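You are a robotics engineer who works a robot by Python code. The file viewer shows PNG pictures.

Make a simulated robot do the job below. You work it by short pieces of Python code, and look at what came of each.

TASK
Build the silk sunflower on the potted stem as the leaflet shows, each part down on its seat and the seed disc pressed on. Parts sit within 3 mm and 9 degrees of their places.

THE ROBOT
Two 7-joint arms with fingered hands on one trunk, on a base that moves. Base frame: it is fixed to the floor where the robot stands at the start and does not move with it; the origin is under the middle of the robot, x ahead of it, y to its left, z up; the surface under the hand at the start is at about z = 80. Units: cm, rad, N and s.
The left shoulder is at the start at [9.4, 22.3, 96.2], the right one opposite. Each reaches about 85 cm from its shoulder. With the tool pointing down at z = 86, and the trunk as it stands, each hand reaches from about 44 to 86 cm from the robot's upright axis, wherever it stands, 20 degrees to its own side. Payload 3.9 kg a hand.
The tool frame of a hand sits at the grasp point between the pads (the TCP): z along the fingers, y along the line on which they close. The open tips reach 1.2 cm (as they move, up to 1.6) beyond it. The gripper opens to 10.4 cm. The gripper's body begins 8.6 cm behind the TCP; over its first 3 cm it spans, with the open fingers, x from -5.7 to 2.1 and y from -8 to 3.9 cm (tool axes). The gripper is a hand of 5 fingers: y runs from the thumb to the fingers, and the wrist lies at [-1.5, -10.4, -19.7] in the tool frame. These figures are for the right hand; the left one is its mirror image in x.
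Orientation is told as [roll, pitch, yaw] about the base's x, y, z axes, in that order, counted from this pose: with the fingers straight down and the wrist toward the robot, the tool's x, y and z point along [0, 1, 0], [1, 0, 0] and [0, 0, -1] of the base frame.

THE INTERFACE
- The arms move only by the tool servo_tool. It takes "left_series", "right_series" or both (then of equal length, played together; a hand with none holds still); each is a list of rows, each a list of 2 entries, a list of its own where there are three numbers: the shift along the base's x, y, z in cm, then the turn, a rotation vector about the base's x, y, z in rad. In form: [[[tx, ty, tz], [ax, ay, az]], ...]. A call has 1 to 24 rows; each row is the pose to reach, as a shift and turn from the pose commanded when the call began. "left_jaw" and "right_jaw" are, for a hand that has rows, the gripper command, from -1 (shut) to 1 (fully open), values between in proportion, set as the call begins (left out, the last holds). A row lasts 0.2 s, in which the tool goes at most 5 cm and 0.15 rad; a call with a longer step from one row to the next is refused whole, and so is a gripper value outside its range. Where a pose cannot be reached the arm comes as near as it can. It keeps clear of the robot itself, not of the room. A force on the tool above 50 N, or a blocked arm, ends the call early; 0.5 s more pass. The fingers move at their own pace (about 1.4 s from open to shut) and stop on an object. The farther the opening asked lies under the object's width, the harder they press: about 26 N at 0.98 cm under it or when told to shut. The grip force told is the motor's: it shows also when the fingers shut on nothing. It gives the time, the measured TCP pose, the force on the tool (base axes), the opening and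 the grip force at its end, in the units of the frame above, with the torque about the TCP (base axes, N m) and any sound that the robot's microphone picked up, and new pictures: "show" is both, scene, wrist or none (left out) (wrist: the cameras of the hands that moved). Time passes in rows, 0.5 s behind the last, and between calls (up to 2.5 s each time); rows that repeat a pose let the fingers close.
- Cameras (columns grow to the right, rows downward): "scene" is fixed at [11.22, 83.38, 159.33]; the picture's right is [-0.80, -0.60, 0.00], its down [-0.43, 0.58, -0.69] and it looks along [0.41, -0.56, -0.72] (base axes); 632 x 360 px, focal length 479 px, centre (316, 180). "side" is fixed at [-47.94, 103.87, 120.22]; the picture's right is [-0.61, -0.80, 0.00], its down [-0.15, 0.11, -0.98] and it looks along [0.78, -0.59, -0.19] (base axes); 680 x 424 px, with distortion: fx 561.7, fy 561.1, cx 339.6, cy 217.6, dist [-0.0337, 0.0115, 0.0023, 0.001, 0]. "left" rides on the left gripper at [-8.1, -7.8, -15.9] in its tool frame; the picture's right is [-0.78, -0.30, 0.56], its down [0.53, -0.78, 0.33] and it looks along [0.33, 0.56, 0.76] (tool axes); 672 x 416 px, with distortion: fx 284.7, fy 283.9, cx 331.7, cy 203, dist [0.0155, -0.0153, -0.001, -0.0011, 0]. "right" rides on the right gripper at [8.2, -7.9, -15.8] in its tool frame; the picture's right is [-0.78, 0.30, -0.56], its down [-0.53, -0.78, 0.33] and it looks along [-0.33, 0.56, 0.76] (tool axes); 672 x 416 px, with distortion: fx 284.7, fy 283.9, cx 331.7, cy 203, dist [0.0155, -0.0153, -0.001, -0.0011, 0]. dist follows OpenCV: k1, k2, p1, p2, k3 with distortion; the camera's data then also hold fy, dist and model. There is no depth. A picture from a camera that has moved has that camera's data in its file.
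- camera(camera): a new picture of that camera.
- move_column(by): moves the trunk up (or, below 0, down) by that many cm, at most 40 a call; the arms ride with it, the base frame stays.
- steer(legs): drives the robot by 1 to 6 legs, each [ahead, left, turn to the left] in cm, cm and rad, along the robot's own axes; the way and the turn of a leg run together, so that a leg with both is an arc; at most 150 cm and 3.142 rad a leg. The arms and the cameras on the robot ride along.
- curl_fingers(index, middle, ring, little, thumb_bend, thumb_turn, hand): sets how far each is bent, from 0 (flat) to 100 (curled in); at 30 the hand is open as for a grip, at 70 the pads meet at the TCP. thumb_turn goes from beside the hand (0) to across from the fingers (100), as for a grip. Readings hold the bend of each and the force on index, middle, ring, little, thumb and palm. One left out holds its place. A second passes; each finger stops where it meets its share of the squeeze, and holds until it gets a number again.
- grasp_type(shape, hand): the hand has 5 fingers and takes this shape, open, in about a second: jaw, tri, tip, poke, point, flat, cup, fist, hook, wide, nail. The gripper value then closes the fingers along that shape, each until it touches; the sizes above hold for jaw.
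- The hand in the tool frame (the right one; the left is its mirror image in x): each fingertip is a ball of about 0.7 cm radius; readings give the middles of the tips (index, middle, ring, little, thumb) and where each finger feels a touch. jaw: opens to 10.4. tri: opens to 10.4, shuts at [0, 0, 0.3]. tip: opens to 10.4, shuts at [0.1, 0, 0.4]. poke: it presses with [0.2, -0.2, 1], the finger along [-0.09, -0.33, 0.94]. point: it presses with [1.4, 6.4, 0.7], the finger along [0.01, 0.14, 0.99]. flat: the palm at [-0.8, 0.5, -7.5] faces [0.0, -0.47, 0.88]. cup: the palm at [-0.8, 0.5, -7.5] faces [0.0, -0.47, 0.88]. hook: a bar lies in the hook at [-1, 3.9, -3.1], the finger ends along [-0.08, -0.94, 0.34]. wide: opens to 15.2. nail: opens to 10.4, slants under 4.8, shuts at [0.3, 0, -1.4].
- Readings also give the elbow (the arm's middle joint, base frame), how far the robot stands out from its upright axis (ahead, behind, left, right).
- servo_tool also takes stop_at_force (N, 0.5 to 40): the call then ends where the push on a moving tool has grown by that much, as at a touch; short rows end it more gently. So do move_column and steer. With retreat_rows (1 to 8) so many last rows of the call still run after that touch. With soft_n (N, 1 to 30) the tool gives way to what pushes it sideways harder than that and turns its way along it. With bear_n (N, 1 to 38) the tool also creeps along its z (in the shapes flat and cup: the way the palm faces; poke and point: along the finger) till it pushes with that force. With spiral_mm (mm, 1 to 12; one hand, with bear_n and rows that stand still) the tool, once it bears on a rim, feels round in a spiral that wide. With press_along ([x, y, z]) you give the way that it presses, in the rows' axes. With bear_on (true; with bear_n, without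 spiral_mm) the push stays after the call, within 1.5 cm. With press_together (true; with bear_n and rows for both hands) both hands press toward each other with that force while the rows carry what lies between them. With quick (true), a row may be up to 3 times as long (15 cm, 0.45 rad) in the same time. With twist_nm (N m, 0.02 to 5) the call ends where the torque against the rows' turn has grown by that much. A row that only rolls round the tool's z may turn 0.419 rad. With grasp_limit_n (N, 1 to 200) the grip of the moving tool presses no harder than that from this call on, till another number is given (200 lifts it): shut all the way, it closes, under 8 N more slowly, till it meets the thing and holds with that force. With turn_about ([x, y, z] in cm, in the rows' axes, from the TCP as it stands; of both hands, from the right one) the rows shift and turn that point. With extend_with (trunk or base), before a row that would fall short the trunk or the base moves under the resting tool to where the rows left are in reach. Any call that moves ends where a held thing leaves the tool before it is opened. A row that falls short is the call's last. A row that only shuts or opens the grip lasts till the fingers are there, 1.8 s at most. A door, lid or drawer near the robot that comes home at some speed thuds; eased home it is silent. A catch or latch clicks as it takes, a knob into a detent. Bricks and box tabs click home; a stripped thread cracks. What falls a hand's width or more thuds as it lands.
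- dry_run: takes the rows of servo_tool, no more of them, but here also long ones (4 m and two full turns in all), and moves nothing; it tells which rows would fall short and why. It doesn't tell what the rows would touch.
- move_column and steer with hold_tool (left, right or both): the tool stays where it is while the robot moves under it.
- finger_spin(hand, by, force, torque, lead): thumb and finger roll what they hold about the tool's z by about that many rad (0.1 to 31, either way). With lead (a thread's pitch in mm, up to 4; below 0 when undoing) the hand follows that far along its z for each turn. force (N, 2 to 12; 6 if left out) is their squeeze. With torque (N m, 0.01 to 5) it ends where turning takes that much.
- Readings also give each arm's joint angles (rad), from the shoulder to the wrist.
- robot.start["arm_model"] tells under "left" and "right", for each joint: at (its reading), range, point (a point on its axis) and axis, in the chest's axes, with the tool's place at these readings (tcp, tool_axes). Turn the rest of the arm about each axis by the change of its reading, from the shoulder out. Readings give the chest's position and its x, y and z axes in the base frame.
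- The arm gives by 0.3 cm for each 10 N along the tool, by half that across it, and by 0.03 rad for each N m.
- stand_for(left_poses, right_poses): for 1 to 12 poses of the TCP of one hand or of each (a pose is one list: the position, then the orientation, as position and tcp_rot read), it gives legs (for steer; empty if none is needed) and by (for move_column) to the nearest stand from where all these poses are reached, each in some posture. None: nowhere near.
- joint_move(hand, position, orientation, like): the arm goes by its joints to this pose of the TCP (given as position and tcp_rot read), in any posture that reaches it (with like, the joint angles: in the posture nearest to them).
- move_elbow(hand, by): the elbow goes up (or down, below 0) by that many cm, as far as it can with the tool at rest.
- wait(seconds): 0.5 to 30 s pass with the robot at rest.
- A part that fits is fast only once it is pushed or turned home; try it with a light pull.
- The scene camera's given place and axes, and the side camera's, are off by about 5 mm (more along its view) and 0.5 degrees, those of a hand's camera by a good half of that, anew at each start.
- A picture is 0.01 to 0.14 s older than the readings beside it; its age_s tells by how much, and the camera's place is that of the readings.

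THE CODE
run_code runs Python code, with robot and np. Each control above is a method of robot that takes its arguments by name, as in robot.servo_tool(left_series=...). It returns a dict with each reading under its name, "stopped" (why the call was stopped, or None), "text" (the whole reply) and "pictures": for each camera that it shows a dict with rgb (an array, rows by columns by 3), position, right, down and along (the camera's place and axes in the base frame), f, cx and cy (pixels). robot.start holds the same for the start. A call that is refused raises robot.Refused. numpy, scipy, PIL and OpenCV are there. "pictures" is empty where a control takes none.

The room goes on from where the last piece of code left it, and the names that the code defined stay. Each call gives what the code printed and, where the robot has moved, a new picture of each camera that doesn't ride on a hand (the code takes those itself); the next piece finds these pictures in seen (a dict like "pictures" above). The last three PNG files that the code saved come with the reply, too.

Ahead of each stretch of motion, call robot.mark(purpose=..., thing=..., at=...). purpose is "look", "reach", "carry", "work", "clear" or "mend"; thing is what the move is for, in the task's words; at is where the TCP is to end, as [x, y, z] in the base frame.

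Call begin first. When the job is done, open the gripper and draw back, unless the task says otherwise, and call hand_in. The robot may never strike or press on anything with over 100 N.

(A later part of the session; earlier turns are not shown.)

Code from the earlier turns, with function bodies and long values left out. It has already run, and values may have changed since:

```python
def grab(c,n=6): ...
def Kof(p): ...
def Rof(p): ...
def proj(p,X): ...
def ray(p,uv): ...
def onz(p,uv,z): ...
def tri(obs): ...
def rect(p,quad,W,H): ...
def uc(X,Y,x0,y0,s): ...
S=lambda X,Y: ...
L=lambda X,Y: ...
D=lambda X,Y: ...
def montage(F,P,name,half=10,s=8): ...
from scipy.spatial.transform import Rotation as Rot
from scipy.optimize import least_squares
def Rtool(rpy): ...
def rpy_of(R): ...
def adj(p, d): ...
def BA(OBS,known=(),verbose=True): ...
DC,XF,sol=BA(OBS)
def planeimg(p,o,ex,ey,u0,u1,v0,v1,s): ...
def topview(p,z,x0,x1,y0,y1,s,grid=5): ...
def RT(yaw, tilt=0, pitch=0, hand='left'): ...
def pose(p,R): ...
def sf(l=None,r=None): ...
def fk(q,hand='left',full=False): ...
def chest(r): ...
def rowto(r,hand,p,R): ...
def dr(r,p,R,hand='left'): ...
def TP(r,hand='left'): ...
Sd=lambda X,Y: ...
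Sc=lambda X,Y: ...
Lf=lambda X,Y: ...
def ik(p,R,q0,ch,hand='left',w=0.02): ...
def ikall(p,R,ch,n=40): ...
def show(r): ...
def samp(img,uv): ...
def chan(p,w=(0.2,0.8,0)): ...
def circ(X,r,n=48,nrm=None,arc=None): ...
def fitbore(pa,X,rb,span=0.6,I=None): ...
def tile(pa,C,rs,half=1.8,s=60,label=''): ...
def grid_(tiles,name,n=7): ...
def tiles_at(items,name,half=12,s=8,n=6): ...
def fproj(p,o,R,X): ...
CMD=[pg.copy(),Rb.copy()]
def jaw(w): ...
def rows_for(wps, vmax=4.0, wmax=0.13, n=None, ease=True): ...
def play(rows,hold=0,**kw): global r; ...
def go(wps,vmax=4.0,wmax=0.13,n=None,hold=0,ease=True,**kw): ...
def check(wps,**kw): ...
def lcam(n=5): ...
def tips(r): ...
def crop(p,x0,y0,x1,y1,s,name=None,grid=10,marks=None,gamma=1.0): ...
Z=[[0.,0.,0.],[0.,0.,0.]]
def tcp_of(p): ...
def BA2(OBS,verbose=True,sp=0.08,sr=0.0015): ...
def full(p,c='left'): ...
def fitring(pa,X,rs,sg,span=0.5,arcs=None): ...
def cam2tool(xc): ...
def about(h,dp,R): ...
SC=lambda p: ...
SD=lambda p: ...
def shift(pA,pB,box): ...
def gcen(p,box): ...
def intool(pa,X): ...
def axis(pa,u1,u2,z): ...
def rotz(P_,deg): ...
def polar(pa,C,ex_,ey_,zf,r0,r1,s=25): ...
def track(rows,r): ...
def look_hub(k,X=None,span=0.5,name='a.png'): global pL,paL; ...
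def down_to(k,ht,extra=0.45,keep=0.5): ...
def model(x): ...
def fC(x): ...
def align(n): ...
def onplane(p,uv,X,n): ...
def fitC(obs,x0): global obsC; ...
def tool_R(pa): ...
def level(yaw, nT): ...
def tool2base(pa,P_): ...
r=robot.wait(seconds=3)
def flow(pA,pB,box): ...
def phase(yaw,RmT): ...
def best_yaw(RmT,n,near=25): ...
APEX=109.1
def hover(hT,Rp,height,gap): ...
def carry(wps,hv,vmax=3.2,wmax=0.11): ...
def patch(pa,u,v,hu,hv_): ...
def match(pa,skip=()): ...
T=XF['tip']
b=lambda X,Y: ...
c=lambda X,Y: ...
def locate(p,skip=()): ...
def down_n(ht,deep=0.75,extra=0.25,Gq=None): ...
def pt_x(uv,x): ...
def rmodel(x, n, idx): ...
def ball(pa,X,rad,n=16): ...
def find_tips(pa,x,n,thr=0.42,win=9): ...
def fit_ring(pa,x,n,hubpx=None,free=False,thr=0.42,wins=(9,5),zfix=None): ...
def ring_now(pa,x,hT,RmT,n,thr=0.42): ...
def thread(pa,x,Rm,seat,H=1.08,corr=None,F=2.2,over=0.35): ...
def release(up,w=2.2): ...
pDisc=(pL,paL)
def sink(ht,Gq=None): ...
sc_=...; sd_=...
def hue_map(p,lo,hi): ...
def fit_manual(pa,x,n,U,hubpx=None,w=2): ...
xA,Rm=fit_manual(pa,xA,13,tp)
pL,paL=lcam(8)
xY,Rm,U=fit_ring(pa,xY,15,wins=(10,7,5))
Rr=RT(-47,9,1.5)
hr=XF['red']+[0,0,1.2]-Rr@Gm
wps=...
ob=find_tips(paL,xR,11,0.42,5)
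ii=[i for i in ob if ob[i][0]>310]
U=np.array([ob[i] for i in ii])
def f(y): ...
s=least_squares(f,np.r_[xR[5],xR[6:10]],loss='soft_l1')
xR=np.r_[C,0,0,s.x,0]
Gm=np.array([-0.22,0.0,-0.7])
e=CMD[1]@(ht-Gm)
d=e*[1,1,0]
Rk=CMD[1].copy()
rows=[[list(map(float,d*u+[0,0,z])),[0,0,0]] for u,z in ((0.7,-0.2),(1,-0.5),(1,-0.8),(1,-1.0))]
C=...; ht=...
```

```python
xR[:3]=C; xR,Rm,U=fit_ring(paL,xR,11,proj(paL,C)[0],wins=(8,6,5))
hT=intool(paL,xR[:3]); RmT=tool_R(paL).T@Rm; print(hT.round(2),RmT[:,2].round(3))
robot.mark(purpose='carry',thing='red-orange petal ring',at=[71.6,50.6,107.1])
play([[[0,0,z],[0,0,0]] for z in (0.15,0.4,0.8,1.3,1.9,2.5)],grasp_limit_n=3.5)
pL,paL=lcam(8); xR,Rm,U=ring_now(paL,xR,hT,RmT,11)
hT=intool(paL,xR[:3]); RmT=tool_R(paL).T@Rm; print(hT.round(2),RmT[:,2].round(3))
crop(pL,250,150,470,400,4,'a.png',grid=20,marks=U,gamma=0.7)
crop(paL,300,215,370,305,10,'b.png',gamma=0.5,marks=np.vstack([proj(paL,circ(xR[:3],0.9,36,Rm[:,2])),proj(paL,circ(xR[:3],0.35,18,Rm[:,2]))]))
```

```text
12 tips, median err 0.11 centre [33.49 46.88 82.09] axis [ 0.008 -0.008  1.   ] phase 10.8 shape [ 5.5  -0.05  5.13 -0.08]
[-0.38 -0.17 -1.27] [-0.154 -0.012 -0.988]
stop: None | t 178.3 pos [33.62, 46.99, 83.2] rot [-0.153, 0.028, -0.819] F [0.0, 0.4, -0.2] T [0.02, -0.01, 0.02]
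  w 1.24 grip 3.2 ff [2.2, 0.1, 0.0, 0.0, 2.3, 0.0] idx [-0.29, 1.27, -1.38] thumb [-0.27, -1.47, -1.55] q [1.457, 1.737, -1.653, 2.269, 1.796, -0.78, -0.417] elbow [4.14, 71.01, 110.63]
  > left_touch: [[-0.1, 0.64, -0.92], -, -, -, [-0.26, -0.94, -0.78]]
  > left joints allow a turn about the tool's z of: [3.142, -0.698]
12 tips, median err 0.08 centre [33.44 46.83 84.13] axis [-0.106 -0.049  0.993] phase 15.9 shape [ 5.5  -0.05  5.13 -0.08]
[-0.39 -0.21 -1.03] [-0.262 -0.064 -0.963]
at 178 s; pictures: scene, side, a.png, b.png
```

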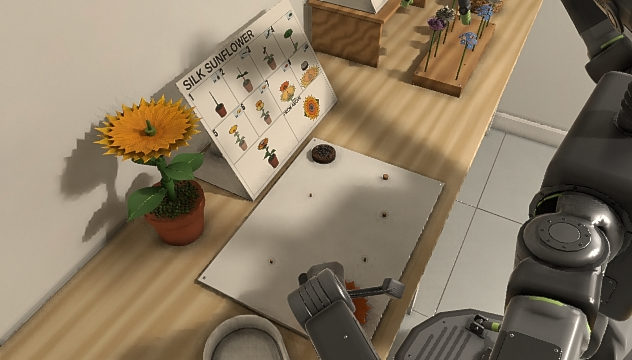

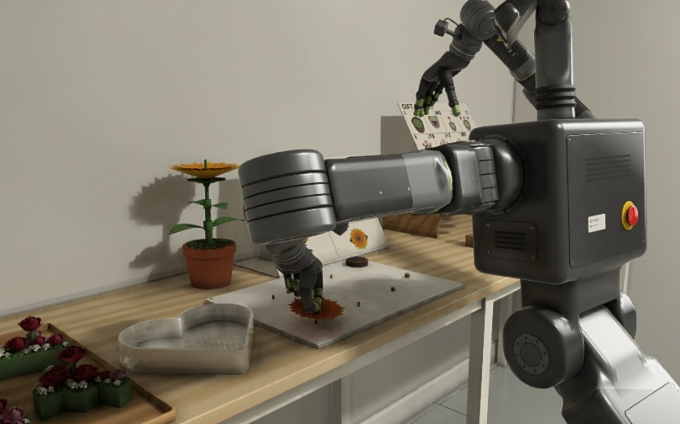

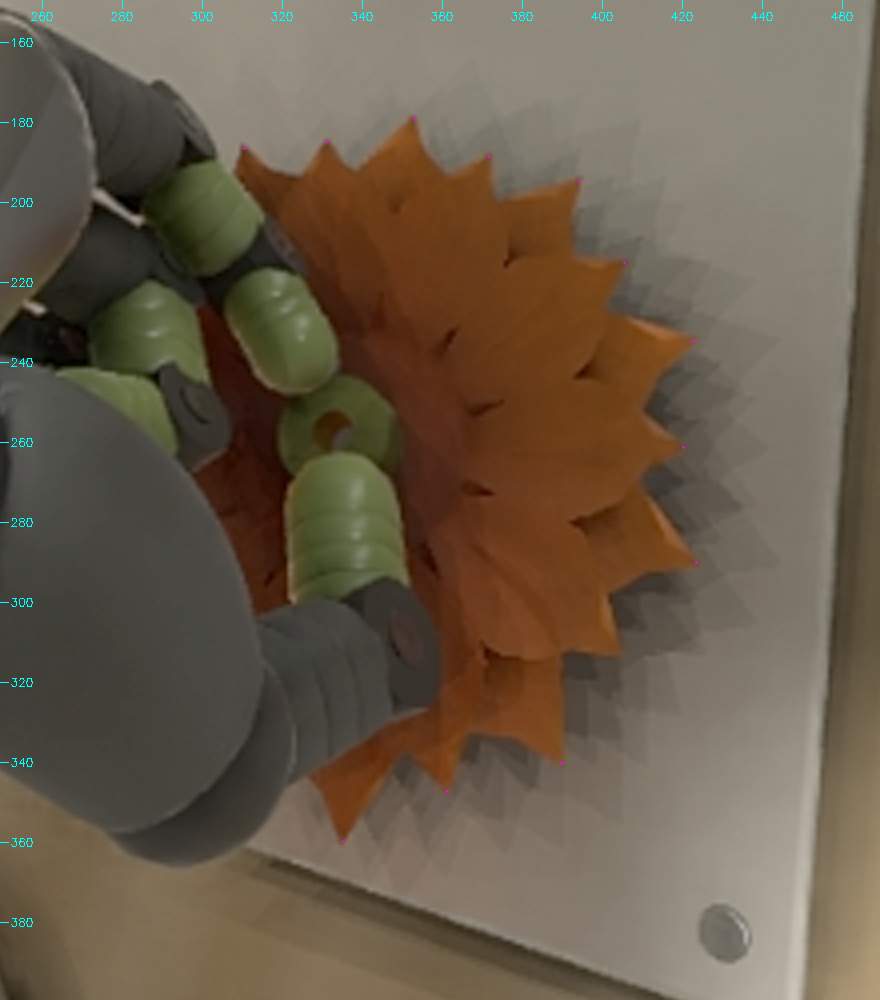

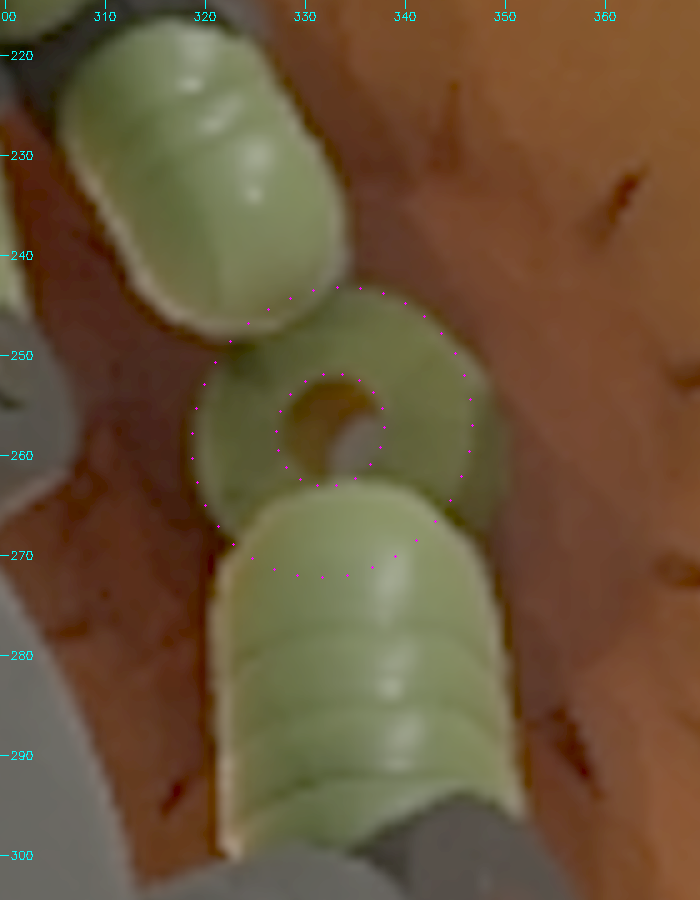

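```python
nT=RmT[:,2].copy(); h0=hT.copy()
yw=best_yaw(RmT,11,22); print('place yaw',yw)
go([(np.array([40,47.2,84.4]),level(-35,nT)),(np.array([50.5,47.8,86.5]),level(-15,nT))],vmax=3.0,wmax=0.11)
pL,paL=lcam(8); xR,Rm,U=ring_now(paL,xR,hT,RmT,11)
hT=intool(paL,xR[:3]); RmT=tool_R(paL).T@Rm; print(hT.round(3),h0.round(3),RmT[:,2].round(3),nT.round(3))
crop(pL,250,150,470,400,4,'a.png',grid=20,marks=U,gamma=0.7)
```

```text
place yaw 19.9524644451832
stop: None | t 180.9 pos [50.46, 47.76, 86.37] rot [-0.264, 0.064, -0.273] F [0.7, -0.4, -0.1] T [0.0, 0.0, -0.01]
  w 1.24 grip 2.7 ff [2.1, 0.0, 0.0, 0.0, 2.3, 0.0] idx [-0.31, 1.22, -1.44] thumb [-0.27, -1.47, -1.55] q [1.511, 1.358, -1.541, 1.878, 1.585, -0.836, 0.311] elbow [16.42, 70.01, 109.11]
  > left_touch: [[-0.07, 0.62, -1.06], -, -, -, [-0.18, -0.93, -0.81]]
  > left joints allow a turn about the tool's z of: [2.967, -3.142]
13 tips, median err 0.09 centre [50.2  47.58 87.35] axis [-0.013  0.007  1.   ] phase 47.7 shape [ 5.5  -0.05  5.13 -0.08]
[-0.356 -0.193 -0.956] [-0.386 -0.208 -1.03 ] [-0.256 -0.079 -0.963] [-0.262 -0.064 -0.963]
at 181 s; pictures: scene, side, a.png
```

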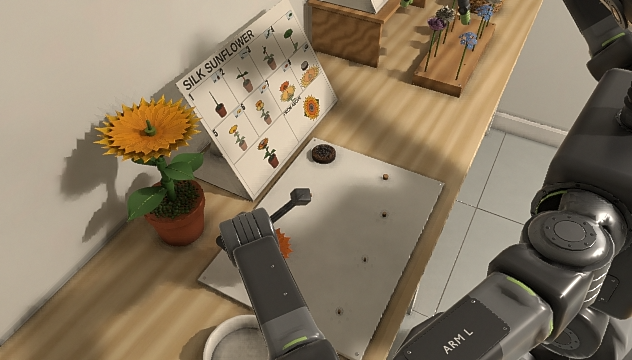

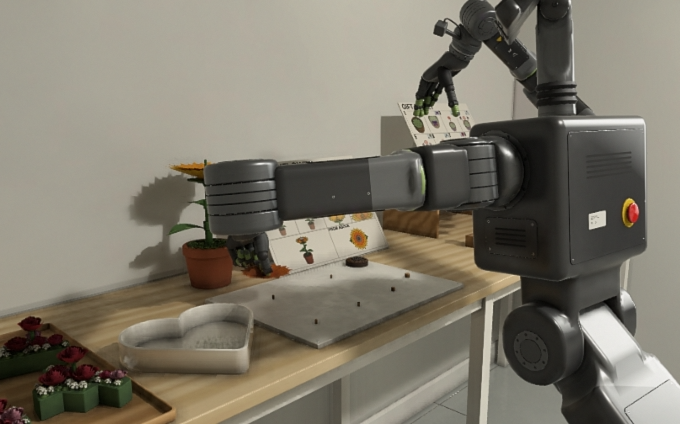

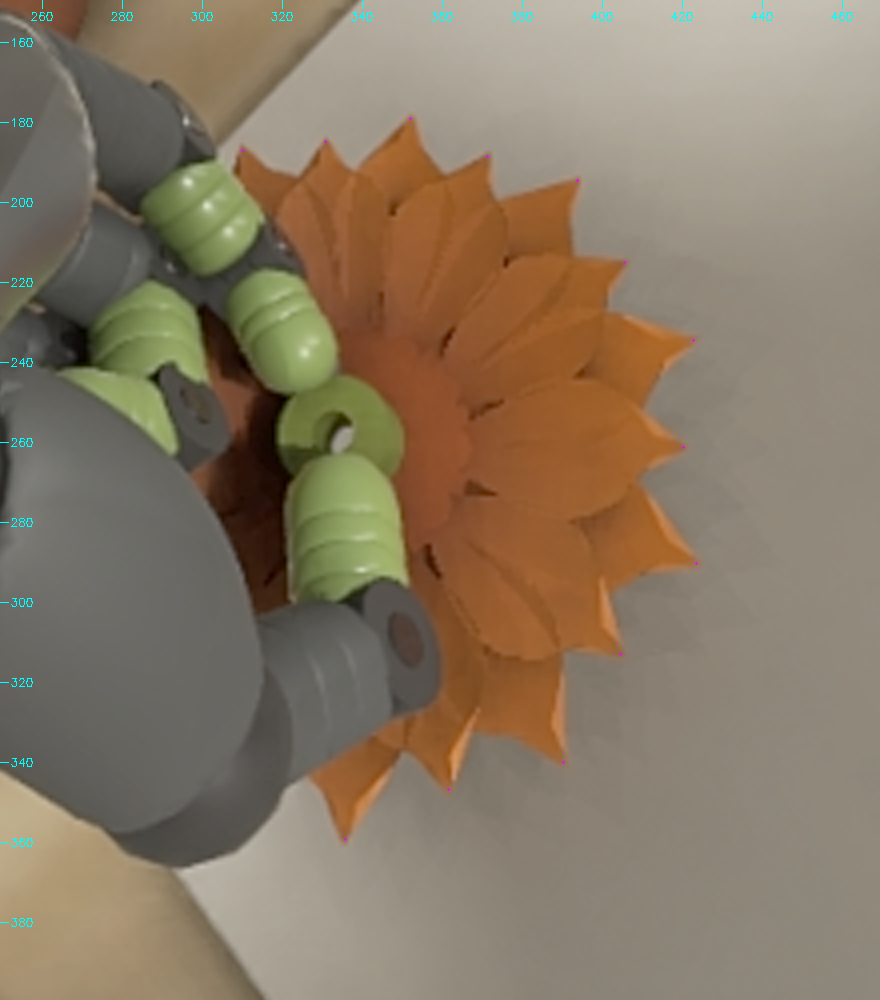

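```python
hT=np.array([-0.35,-0.19,-0.96]); nT=RmT[:,2].copy()
Rp=level(21,nT); hv=hover(hT,Rp,1.08,1.1); print(hv.round(2))
wps=[(np.array([52.3,48.2,96]),level(-6,nT)),(np.array([54.5,48.7,107]),level(4,nT)),(np.array([59,49.3,112]),level(11,nT)),(np.array([66,50,113]),level(17,nT)),(hv+[0,0,2.6],Rp)]
rows=check(wps,vmax=3.2,wmax=0.11)
if len(rows)<=20:
    carry(wps,hv)
    pL,paL=lcam(8); pD=grab('side',10); pS=grab('scene',10)
    pa=locate(pL); hB=hT-1.08*nT; Cc=tool2base(pa,hT); Rm=tool_R(pa)@RmT; B=tool2base(pa,hB)
    print('bottom',B.round(2),'off',(B-T).round(2),'axis',Rm[:,2].round(3),proj(sd_,B),proj(sc_,Cc),'tcp',tool2base(pa,[0,0,0]).round(2))
    crop(pL,250,150,470,400,4,'a.png',grid=20,marks=np.vstack([U,proj(pa,circ(Cc,0.9,24,Rm[:,2]))]),gamma=0.7)
    crop(pD,185,140,225,170,24,'b.png',gamma=0.7,marks=np.vstack([proj(sd_,circ(B,2.0,24,Rm[:,2])),proj(sd_,B),proj(sd_,circ(T,0.29,8)),proj(sd_,[T[0],T[1],APEX])]))
    crop(pS,130,100,165,145,20,'c.png',gamma=0.6,marks=np.vstack([proj(sc_,circ(Cc,0.9,24,Rm[:,2])),proj(sc_,Cc)]))
```

```text
[ 71.67  50.6  110.25]
15 rows: every row is in reach
19 rows
stop: None | t 185.1 pos [71.77, 50.71, 110.02] rot [-0.255, 0.081, 0.355] F [0.3, -0.5, -1.2] T [-0.01, -0.01, -0.02]
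  w 1.03 grip 3.2 ff [3.5, 0.0, 0.0, 0.0, 3.4, 0.0] idx [-0.23, 1.15, -1.26] thumb [-0.18, -1.37, -1.45] q [1.894, 0.672, -1.281, 0.876, 1.311, -1.408, 0.635] elbow [33.42, 57.13, 117.02]
  > left_touch: [[-0.01, 0.83, -0.75], -, -, -, [0.14, -0.88, -0.81]]
  > left joints allow a turn about the tool's z of: [0.873, -0.873]
located on 11 patches [ 0.043  0.042 -0.07   0.001 -0.001  0.001] rms 0.23
bottom [ 71.66  50.51 109.84] off [0.06 0.03 1.  ] axis [ 0.003 -0.003  1.   ] [[204.82657198 155.23081544]] [[143.69079874 110.43760622]] tcp [ 71.73  50.63 109.89]
at 185 s; pictures: scene, side, a.png, b.png, c.png
```

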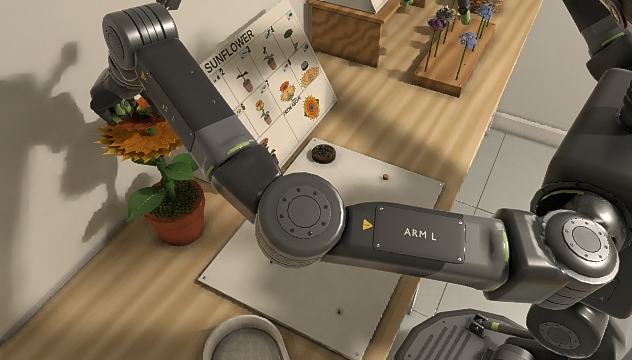

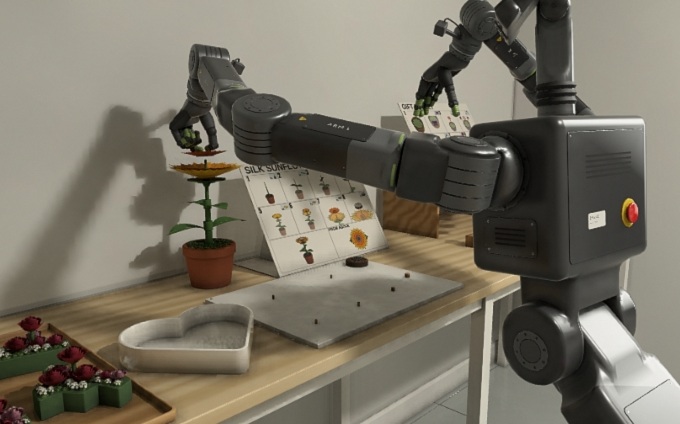

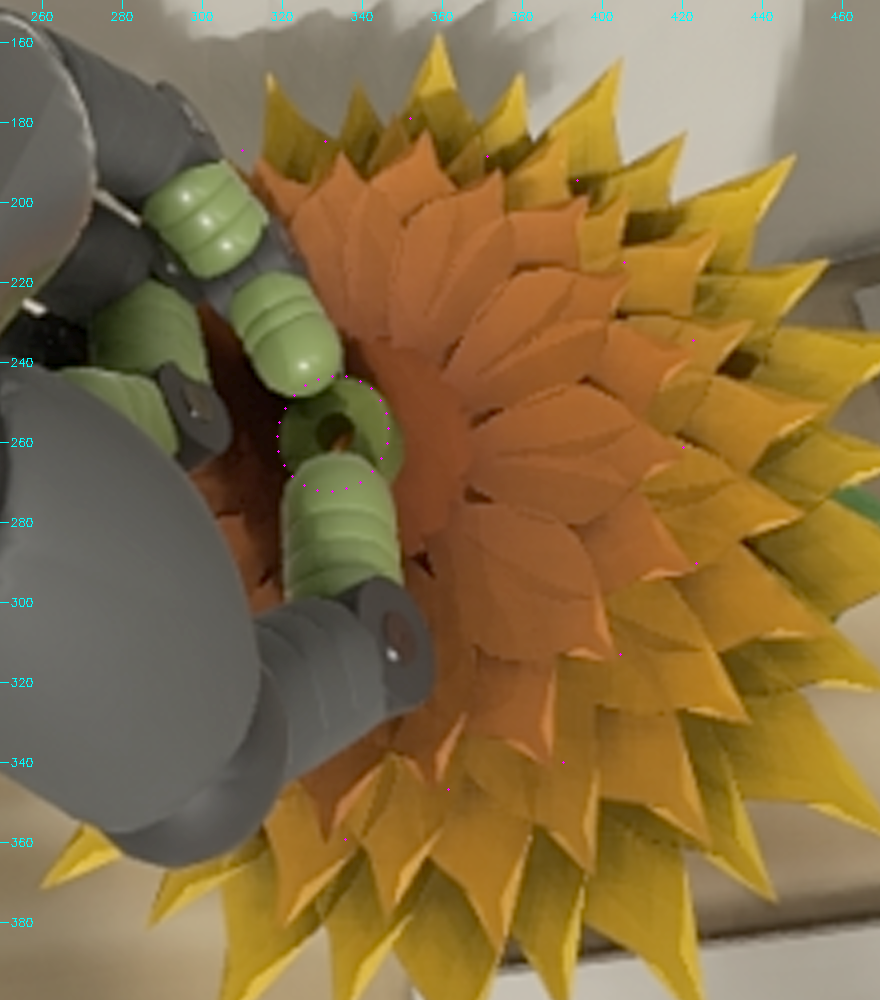

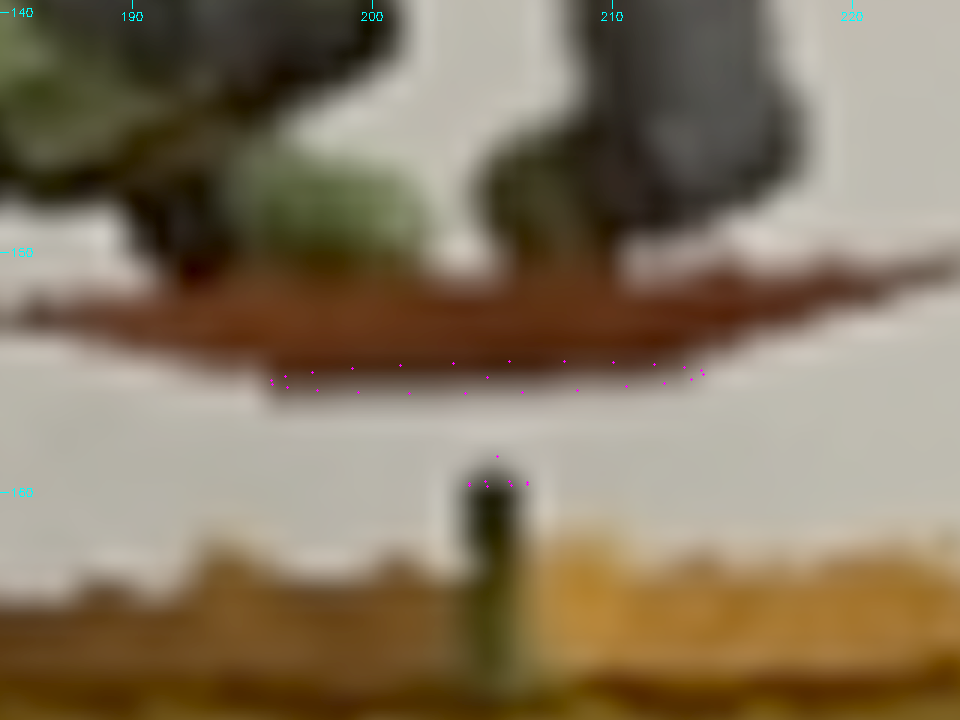

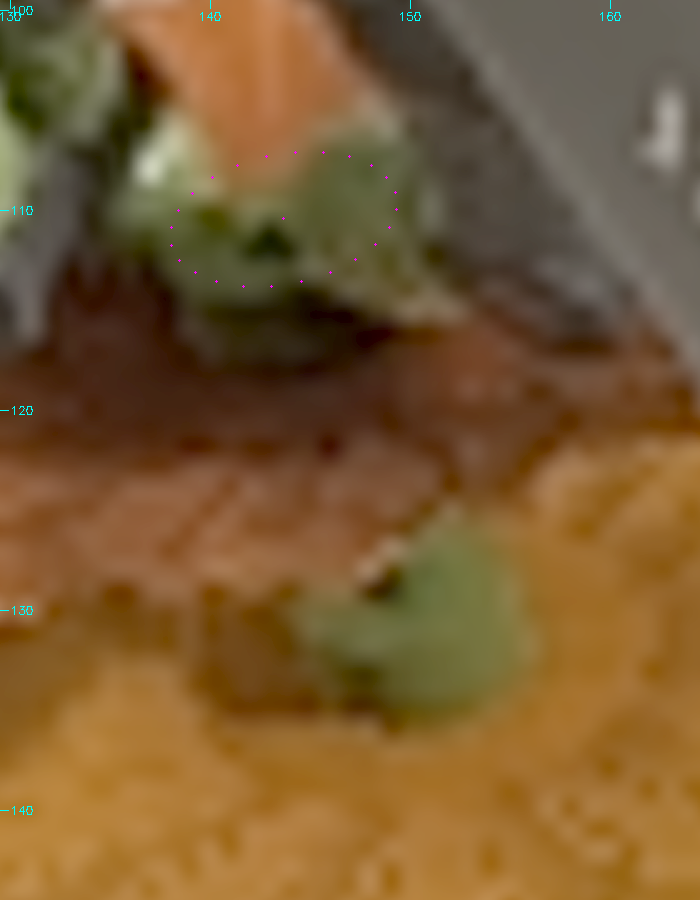

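```python
xR[:3]=Cc-[0,0,0.08]; xR[3:6]=Rot.from_matrix(Rm).as_rotvec()
thread(pa,xR,Rm,107.0,corr=[-0.09,-0.03,0])
pL,paL=lcam(8); pD=grab('side',10)
crop(pL,250,150,470,400,4,'a.png',grid=20,gamma=0.7)
crop(pD,160,130,250,210,10,'b.png',gamma=0.7)
```

```text
gap 0.66 total 2.76 10 rows
stop: stopped in row 6 (left hand): the force on the tool changed by as much as was asked; the commanded pose now lies on the row's line, as far along as the tool got | t 186.9 pos [71.62, 50.7, 109.22] rot [-0.255, 0.081, 0.355] F [0.5, 0.1, -0.4] T [-0.03, 0.02, -0.03]
  w 1.1 grip 3.1 ff [3.3, 0.2, 0.0, 0.1, 2.5, 0.0] idx [-0.23, 1.15, -1.26] thumb [-0.18, -1.37, -1.45] q [1.871, 0.691, -1.276, 0.916, 1.304, -1.4, 0.653] elbow [33.06, 57.76, 116.25]
  > left_touch: [[-0.12, 0.82, -0.8], -, -, -, [-0.03, -0.92, -0.8]]
  > left joints allow a turn about the tool's z of: [0.873, -0.873]
  > stopped in row 6 (left hand): the force on the tool changed by as much as was asked; the commanded pose now lies on the row's line, as far along as the tool got
at 187 s; pictures: scene, side, a.png, b.png
```

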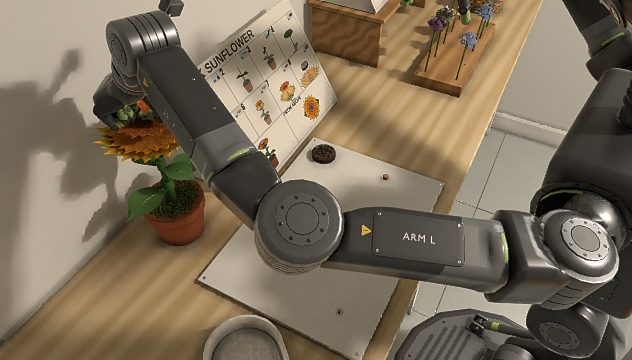

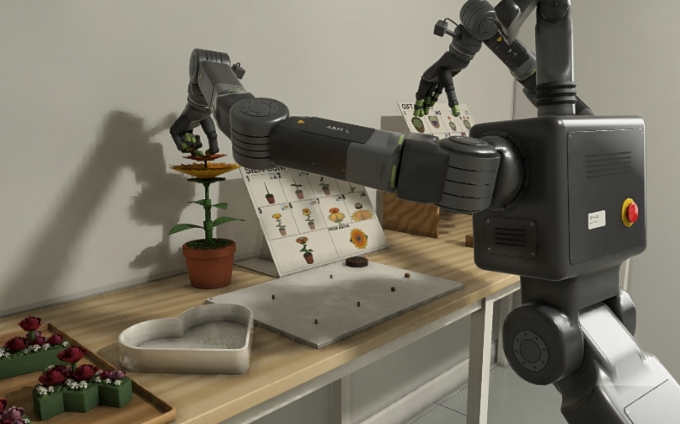

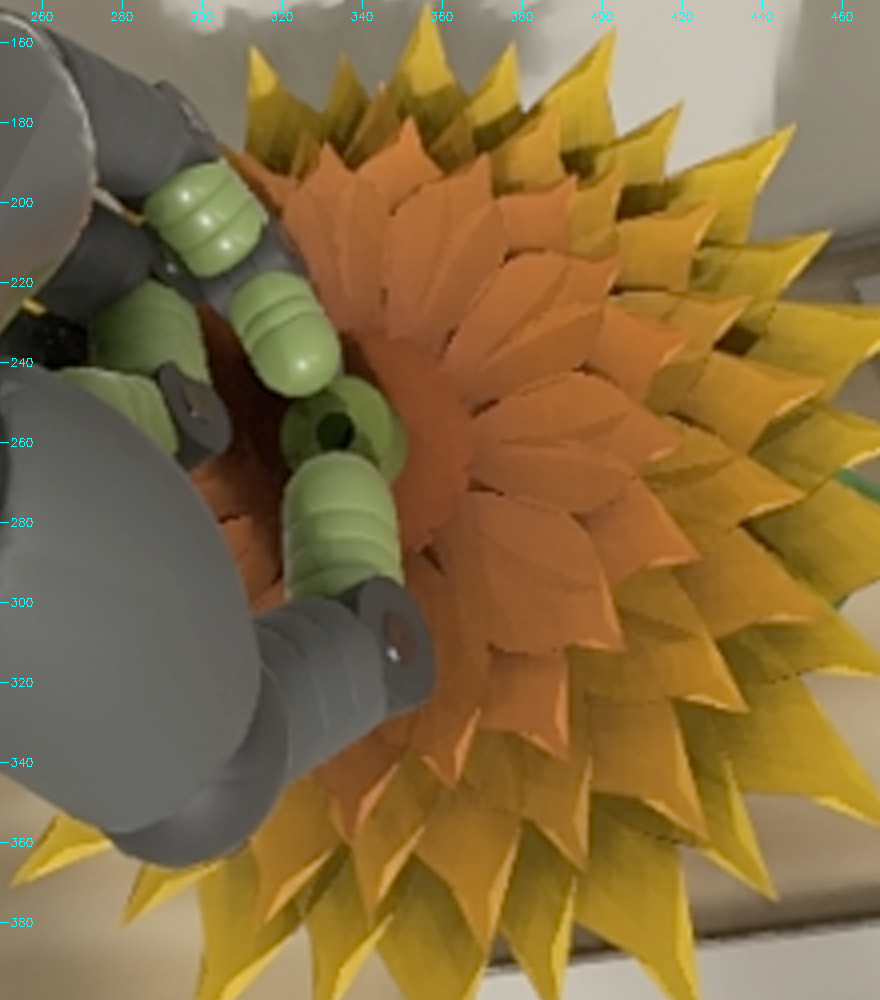

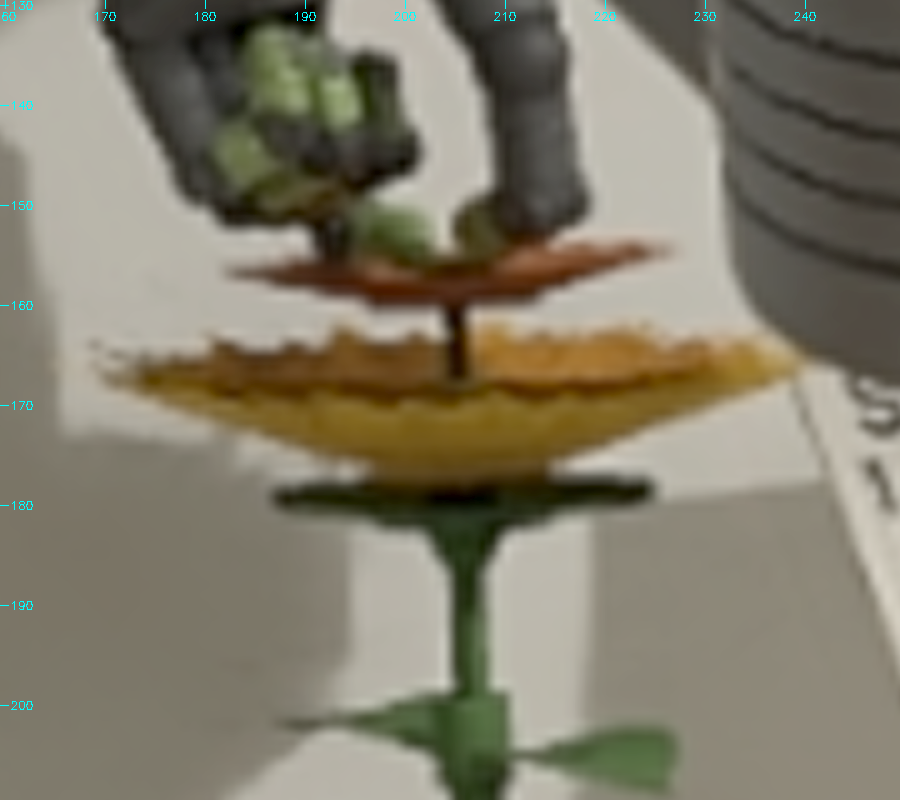

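```python
pS=grab('scene',10); pa=locate(pL)
tp=np.array([(329,142),(411,117),(487,153),(575,175),(618,258),(688,334),(681,446),(697,561),(622,649),(567,759),(457,787),(351,841)],float)/4+[250,150]-0.5
xR[:3]=tool2base(pa,hT); xR[3:6]=Rot.from_matrix(tool_R(pa)@RmT).as_rotvec()
xR,Rm=fit_manual(pa,xR,11,tp,np.array([333.0,257.6]),w=1)
hT2=intool(pa,xR[:3]); print(hT2.round(2),(tool_R(pa).T@Rm[:,2]).round(3),'tcp',tool2base(pa,[0,0,0]).round(2))
B=xR[:3]-1.08*Rm[:,2]; print('bottom',B.round(2),'off',(B-T).round(2),proj(sd_,B),proj(sc_,xR[:3]))
crop(paL,315,235,355,280,20,'a.png',gamma=0.4,marks=np.vstack([proj(pa,circ(xR[:3],0.9,36,Rm[:,2])),proj(pa,circ(xR[:3],0.35,18,Rm[:,2])),proj(pa,circ(T,0.29,10)),proj(pa,[T[0],T[1],APEX])]))
crop(pD,185,145,225,175,24,'b.png',gamma=0.7,marks=np.vstack([proj(sd_,circ(B,2.0,24,Rm[:,2])),proj(sd_,B),proj(sd_,circ(T,0.29,8)),proj(sd_,[T[0],T[1],APEX])]))
crop(pS,130,100,165,145,20,'c.png',gamma=0.6,marks=np.vstack([proj(sc_,circ(xR[:3],0.9,24,Rm[:,2])),proj(sc_,xR[:3])]))
```

```text
located on 10 patches [-0.016 -0.035  0.019  0.001 -0.     0.   ] rms 0.19
[17, 16, 15, 14, 13, 12, 11, 10, 9, 8, 7, 6] rms 0.49 [ 71.48  50.5  109.94] [-0.01   0.036  0.999] hub px [[333.3 257.9]]
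[-0.34 -0.17 -0.85] [-0.215 -0.077 -0.974] tcp [ 71.54  50.63 109.02]
bottom [ 71.49  50.46 108.87] off [-0.11 -0.02  0.02] [[205.53995916 159.58716347]] [[145.95738315 115.53193562]]
at 187 s; pictures: a.png, b.png, c.png
```

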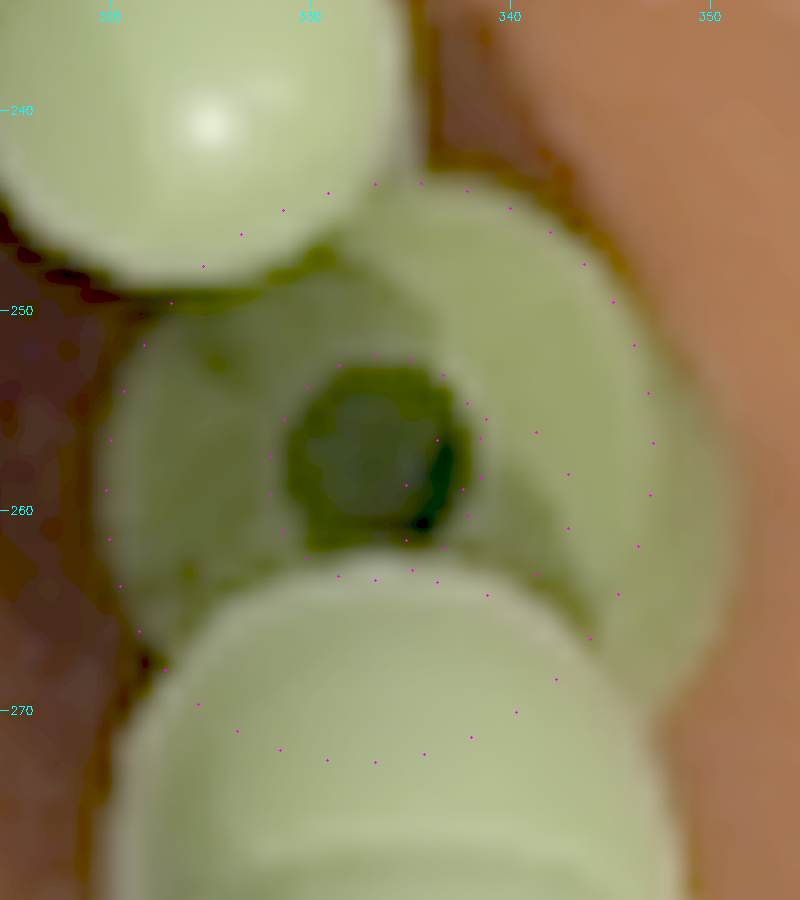

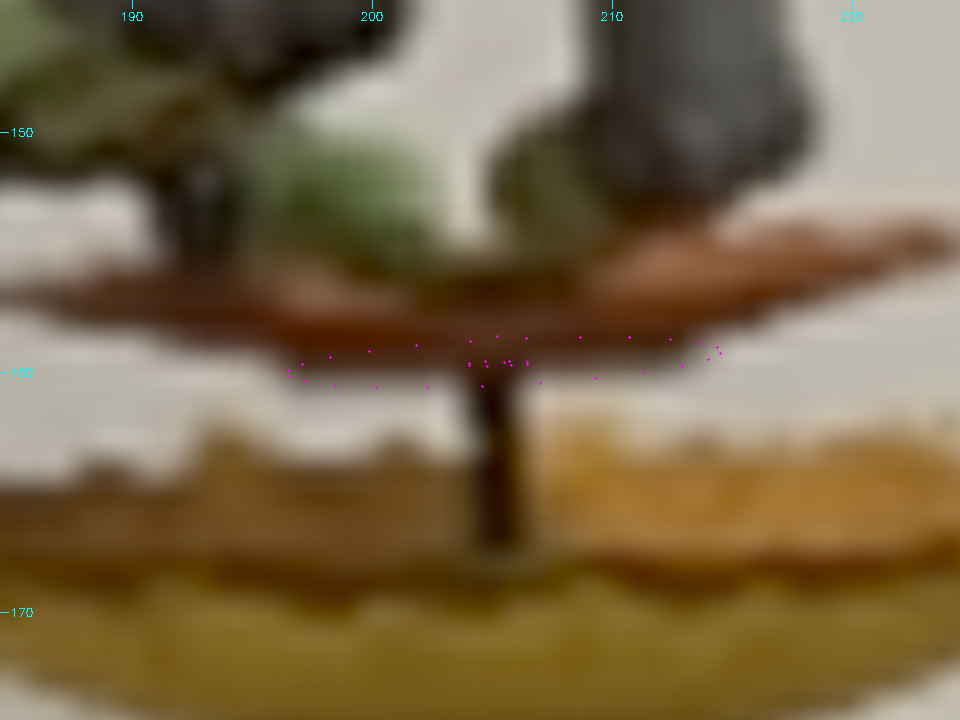

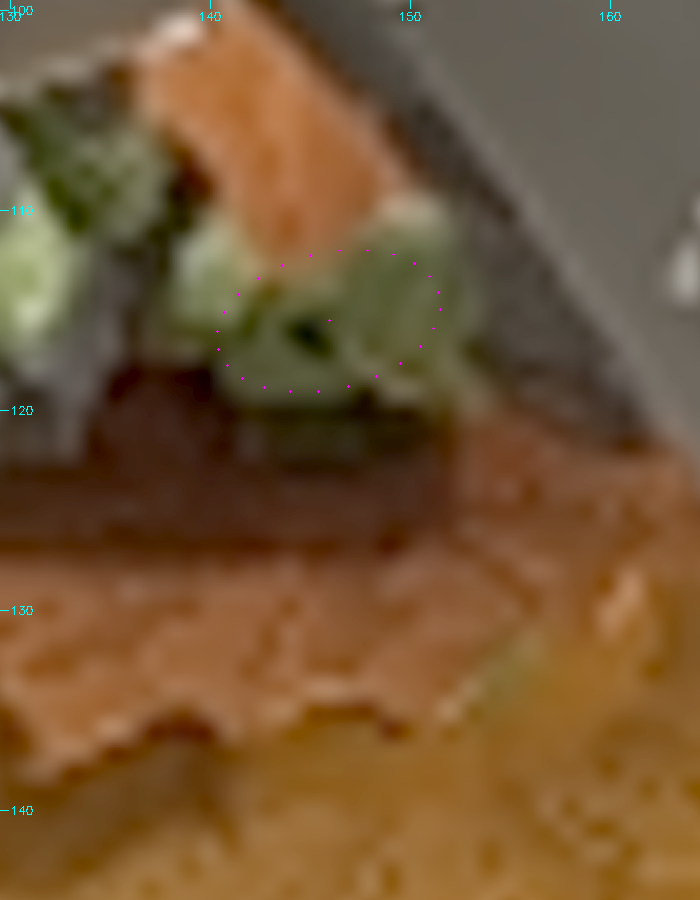

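```python
play([[[0.09,-0.04,z],[0,0,0]] for z in (0,-0.15,-0.35,-0.65,-1.05,-1.45,-1.8,-2.05,-2.3)],stop_at_force=3.0)
pL,paL=lcam(8); pD=grab('side',10)
crop(pL,250,150,470,400,4,'a.png',grid=20,gamma=0.7)
crop(pD,160,130,250,210,10,'b.png',gamma=0.7)
```

```text
stop: stopped in row 9 (left hand): the force on the tool changed by as much as was asked; the commanded pose now lies on the row's line, as far along as the tool got | t 189.1 pos [71.57, 50.61, 107.37] rot [-0.255, 0.081, 0.355] F [1.2, 0.1, -0.3] T [0.04, -0.02, 0.0]
  w 1.12 grip 3.1 ff [3.8, 0.1, 0.0, 0.0, 2.2, 0.0] idx [-0.23, 1.15, -1.26] thumb [-0.18, -1.37, -1.45] q [1.834, 0.712, -1.269, 0.958, 1.295, -1.377, 0.675] elbow [33.23, 58.27, 115.74]
  > left_touch: [[0.08, 0.74, -0.79], -, -, -, [0.06, -0.88, -0.8]]
  > left joints allow a turn about the tool's z of: [0.873, -0.873]
  > stopped in row 9 (left hand): the force on the tool changed by as much as was asked; the commanded pose now lies on the row's line, as far along as the tool got
at 189 s; pictures: scene, side, a.png, b.png
```

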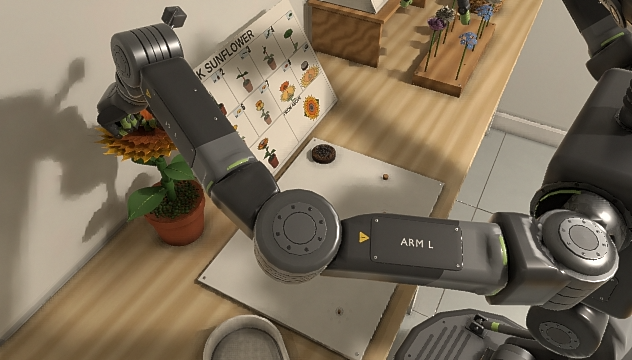

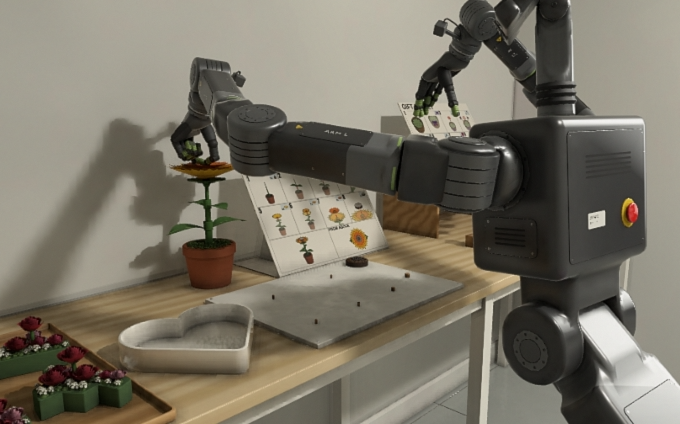

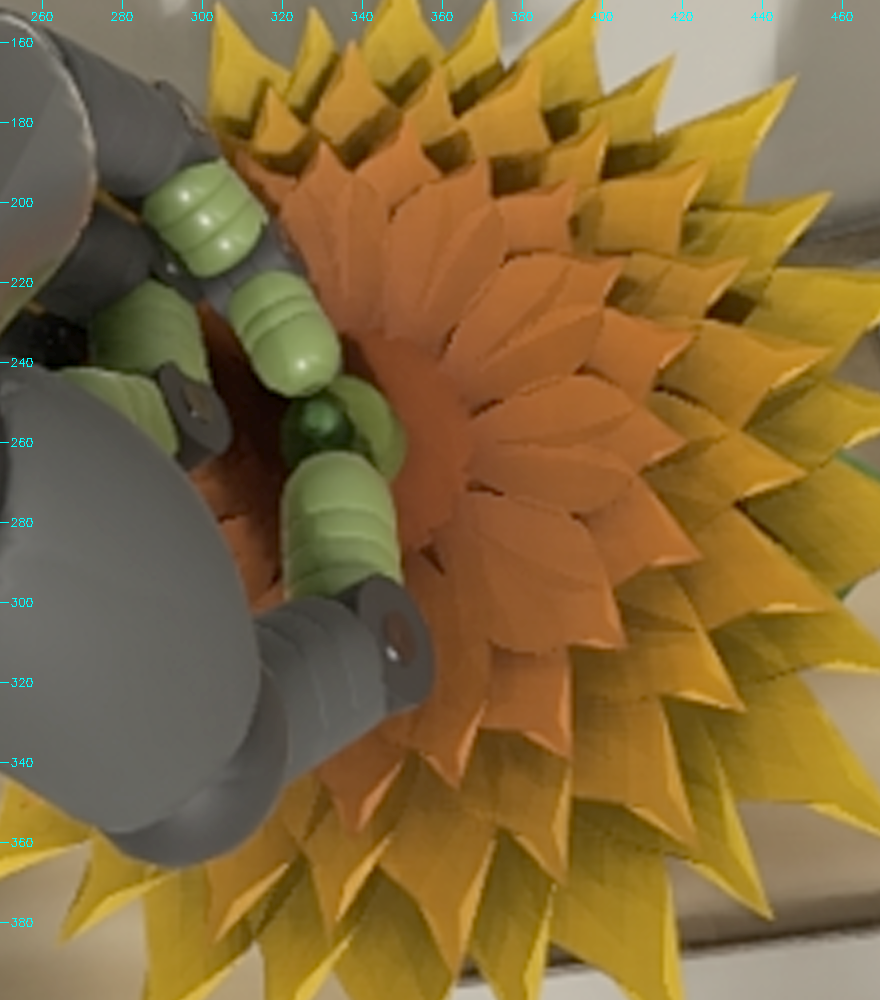

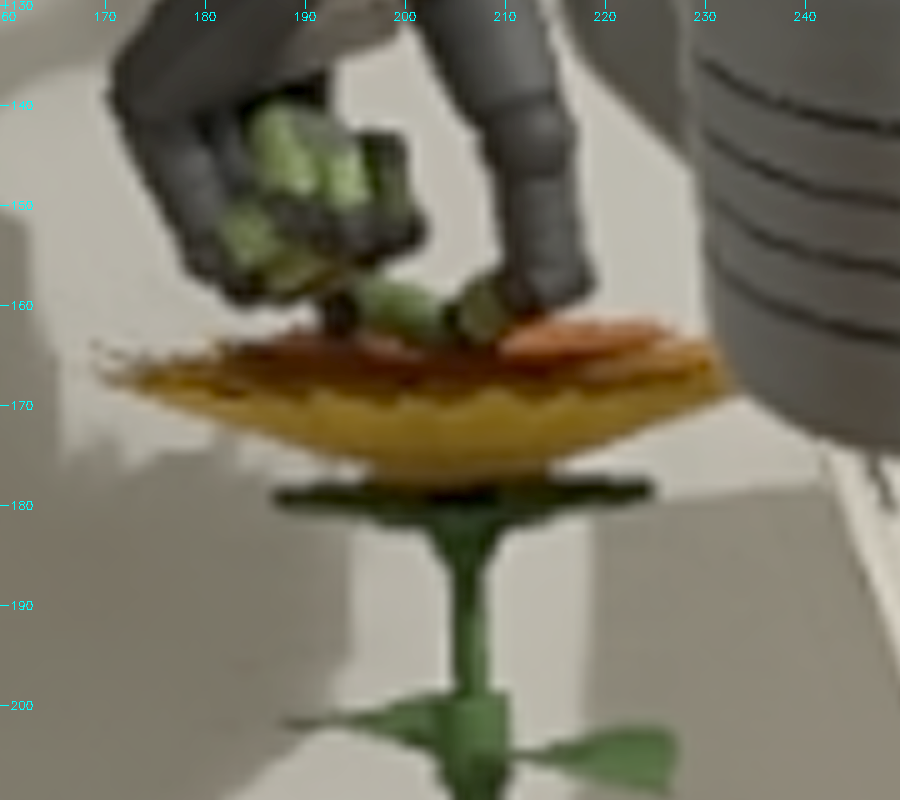

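```python
robot.mark(purpose='clear',thing='red-orange petal ring',at=[71.6,50.6,111.4])
release(4.0,w=2.6)
pL,paL=lcam(8); pD=grab('side',12); pS=grab('scene',12); pR=grab('right',10)
pa=locate(pL); xY,Rm,U=fit_ring(pa,xY,15,wins=(10,7,5))
xR[:3]=[71.6,50.48,108.1]; xR[3:6]=[0,0,np.radians(84)]
crop(pL,270,170,490,416,4,'a.png',grid=20,marks=np.vstack([proj(pa,rmodel(xR,11,np.arange(22))[0]),proj(pa,rmodel(xA,13,np.arange(26))[0]),proj(pa,circ(xR[:3],0.9,16))]))
crop(pD,160,130,250,210,10,'b.png',gamma=0.7)
crop(pDisc[0],355,50,460,145,9,'c.png',gamma=0.55)
```

```text
stop: None | t 190.0 pos [71.61, 50.57, 107.37] rot [-0.255, 0.081, 0.355] F [0.1, 1.3, 1.3] T [-0.02, 0.01, 0.0]
  w 1.15 grip 1.1 ff [3.5, 0.0, 0.1, 0.1, 1.4, 0.0] idx [-0.23, 1.15, -1.26] thumb [-0.23, -1.54, -1.47] q [1.833, 0.709, -1.269, 0.956, 1.293, -1.375, 0.675] elbow [33.09, 58.09, 115.38]
  > left_touch: [[-0.12, 0.63, -0.85], -, -, -, [0.06, -0.92, -0.85]]
  > left joints allow a turn about the tool's z of: [0.873, -0.873]
stop: None | t 192.8 pos [71.67, 50.33, 111.38] rot [-0.254, 0.082, 0.355] F [-0.3, 0.4, 0.1] T [-0.04, 0.01, 0.0]
  w 2.6 grip 0.1 ff [0.0, 0.0, 0.0, 0.1, 0.0, 0.0] idx [-0.21, 2.02, -1.42] thumb [-0.17, -2.09, -1.45] q [1.906, 0.648, -1.25, 0.845, 1.29, -1.436, 0.62] elbow [33.88, 56.27, 117.47]
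  > left joints allow a turn about the tool's z of: [0.873, -0.698]
located on 11 patches [ 0.017 -0.077 -0.011  0.     0.    -0.001] rms 0.29
20 tips, median err 0.37 centre [ 71.61  50.47 105.94] axis [0.013 0.001 1.   ] phase 40.6 shape [9.06 1.69 8.33 1.46]
at 193 s; pictures: scene, side, a.png, b.png, c.png
```

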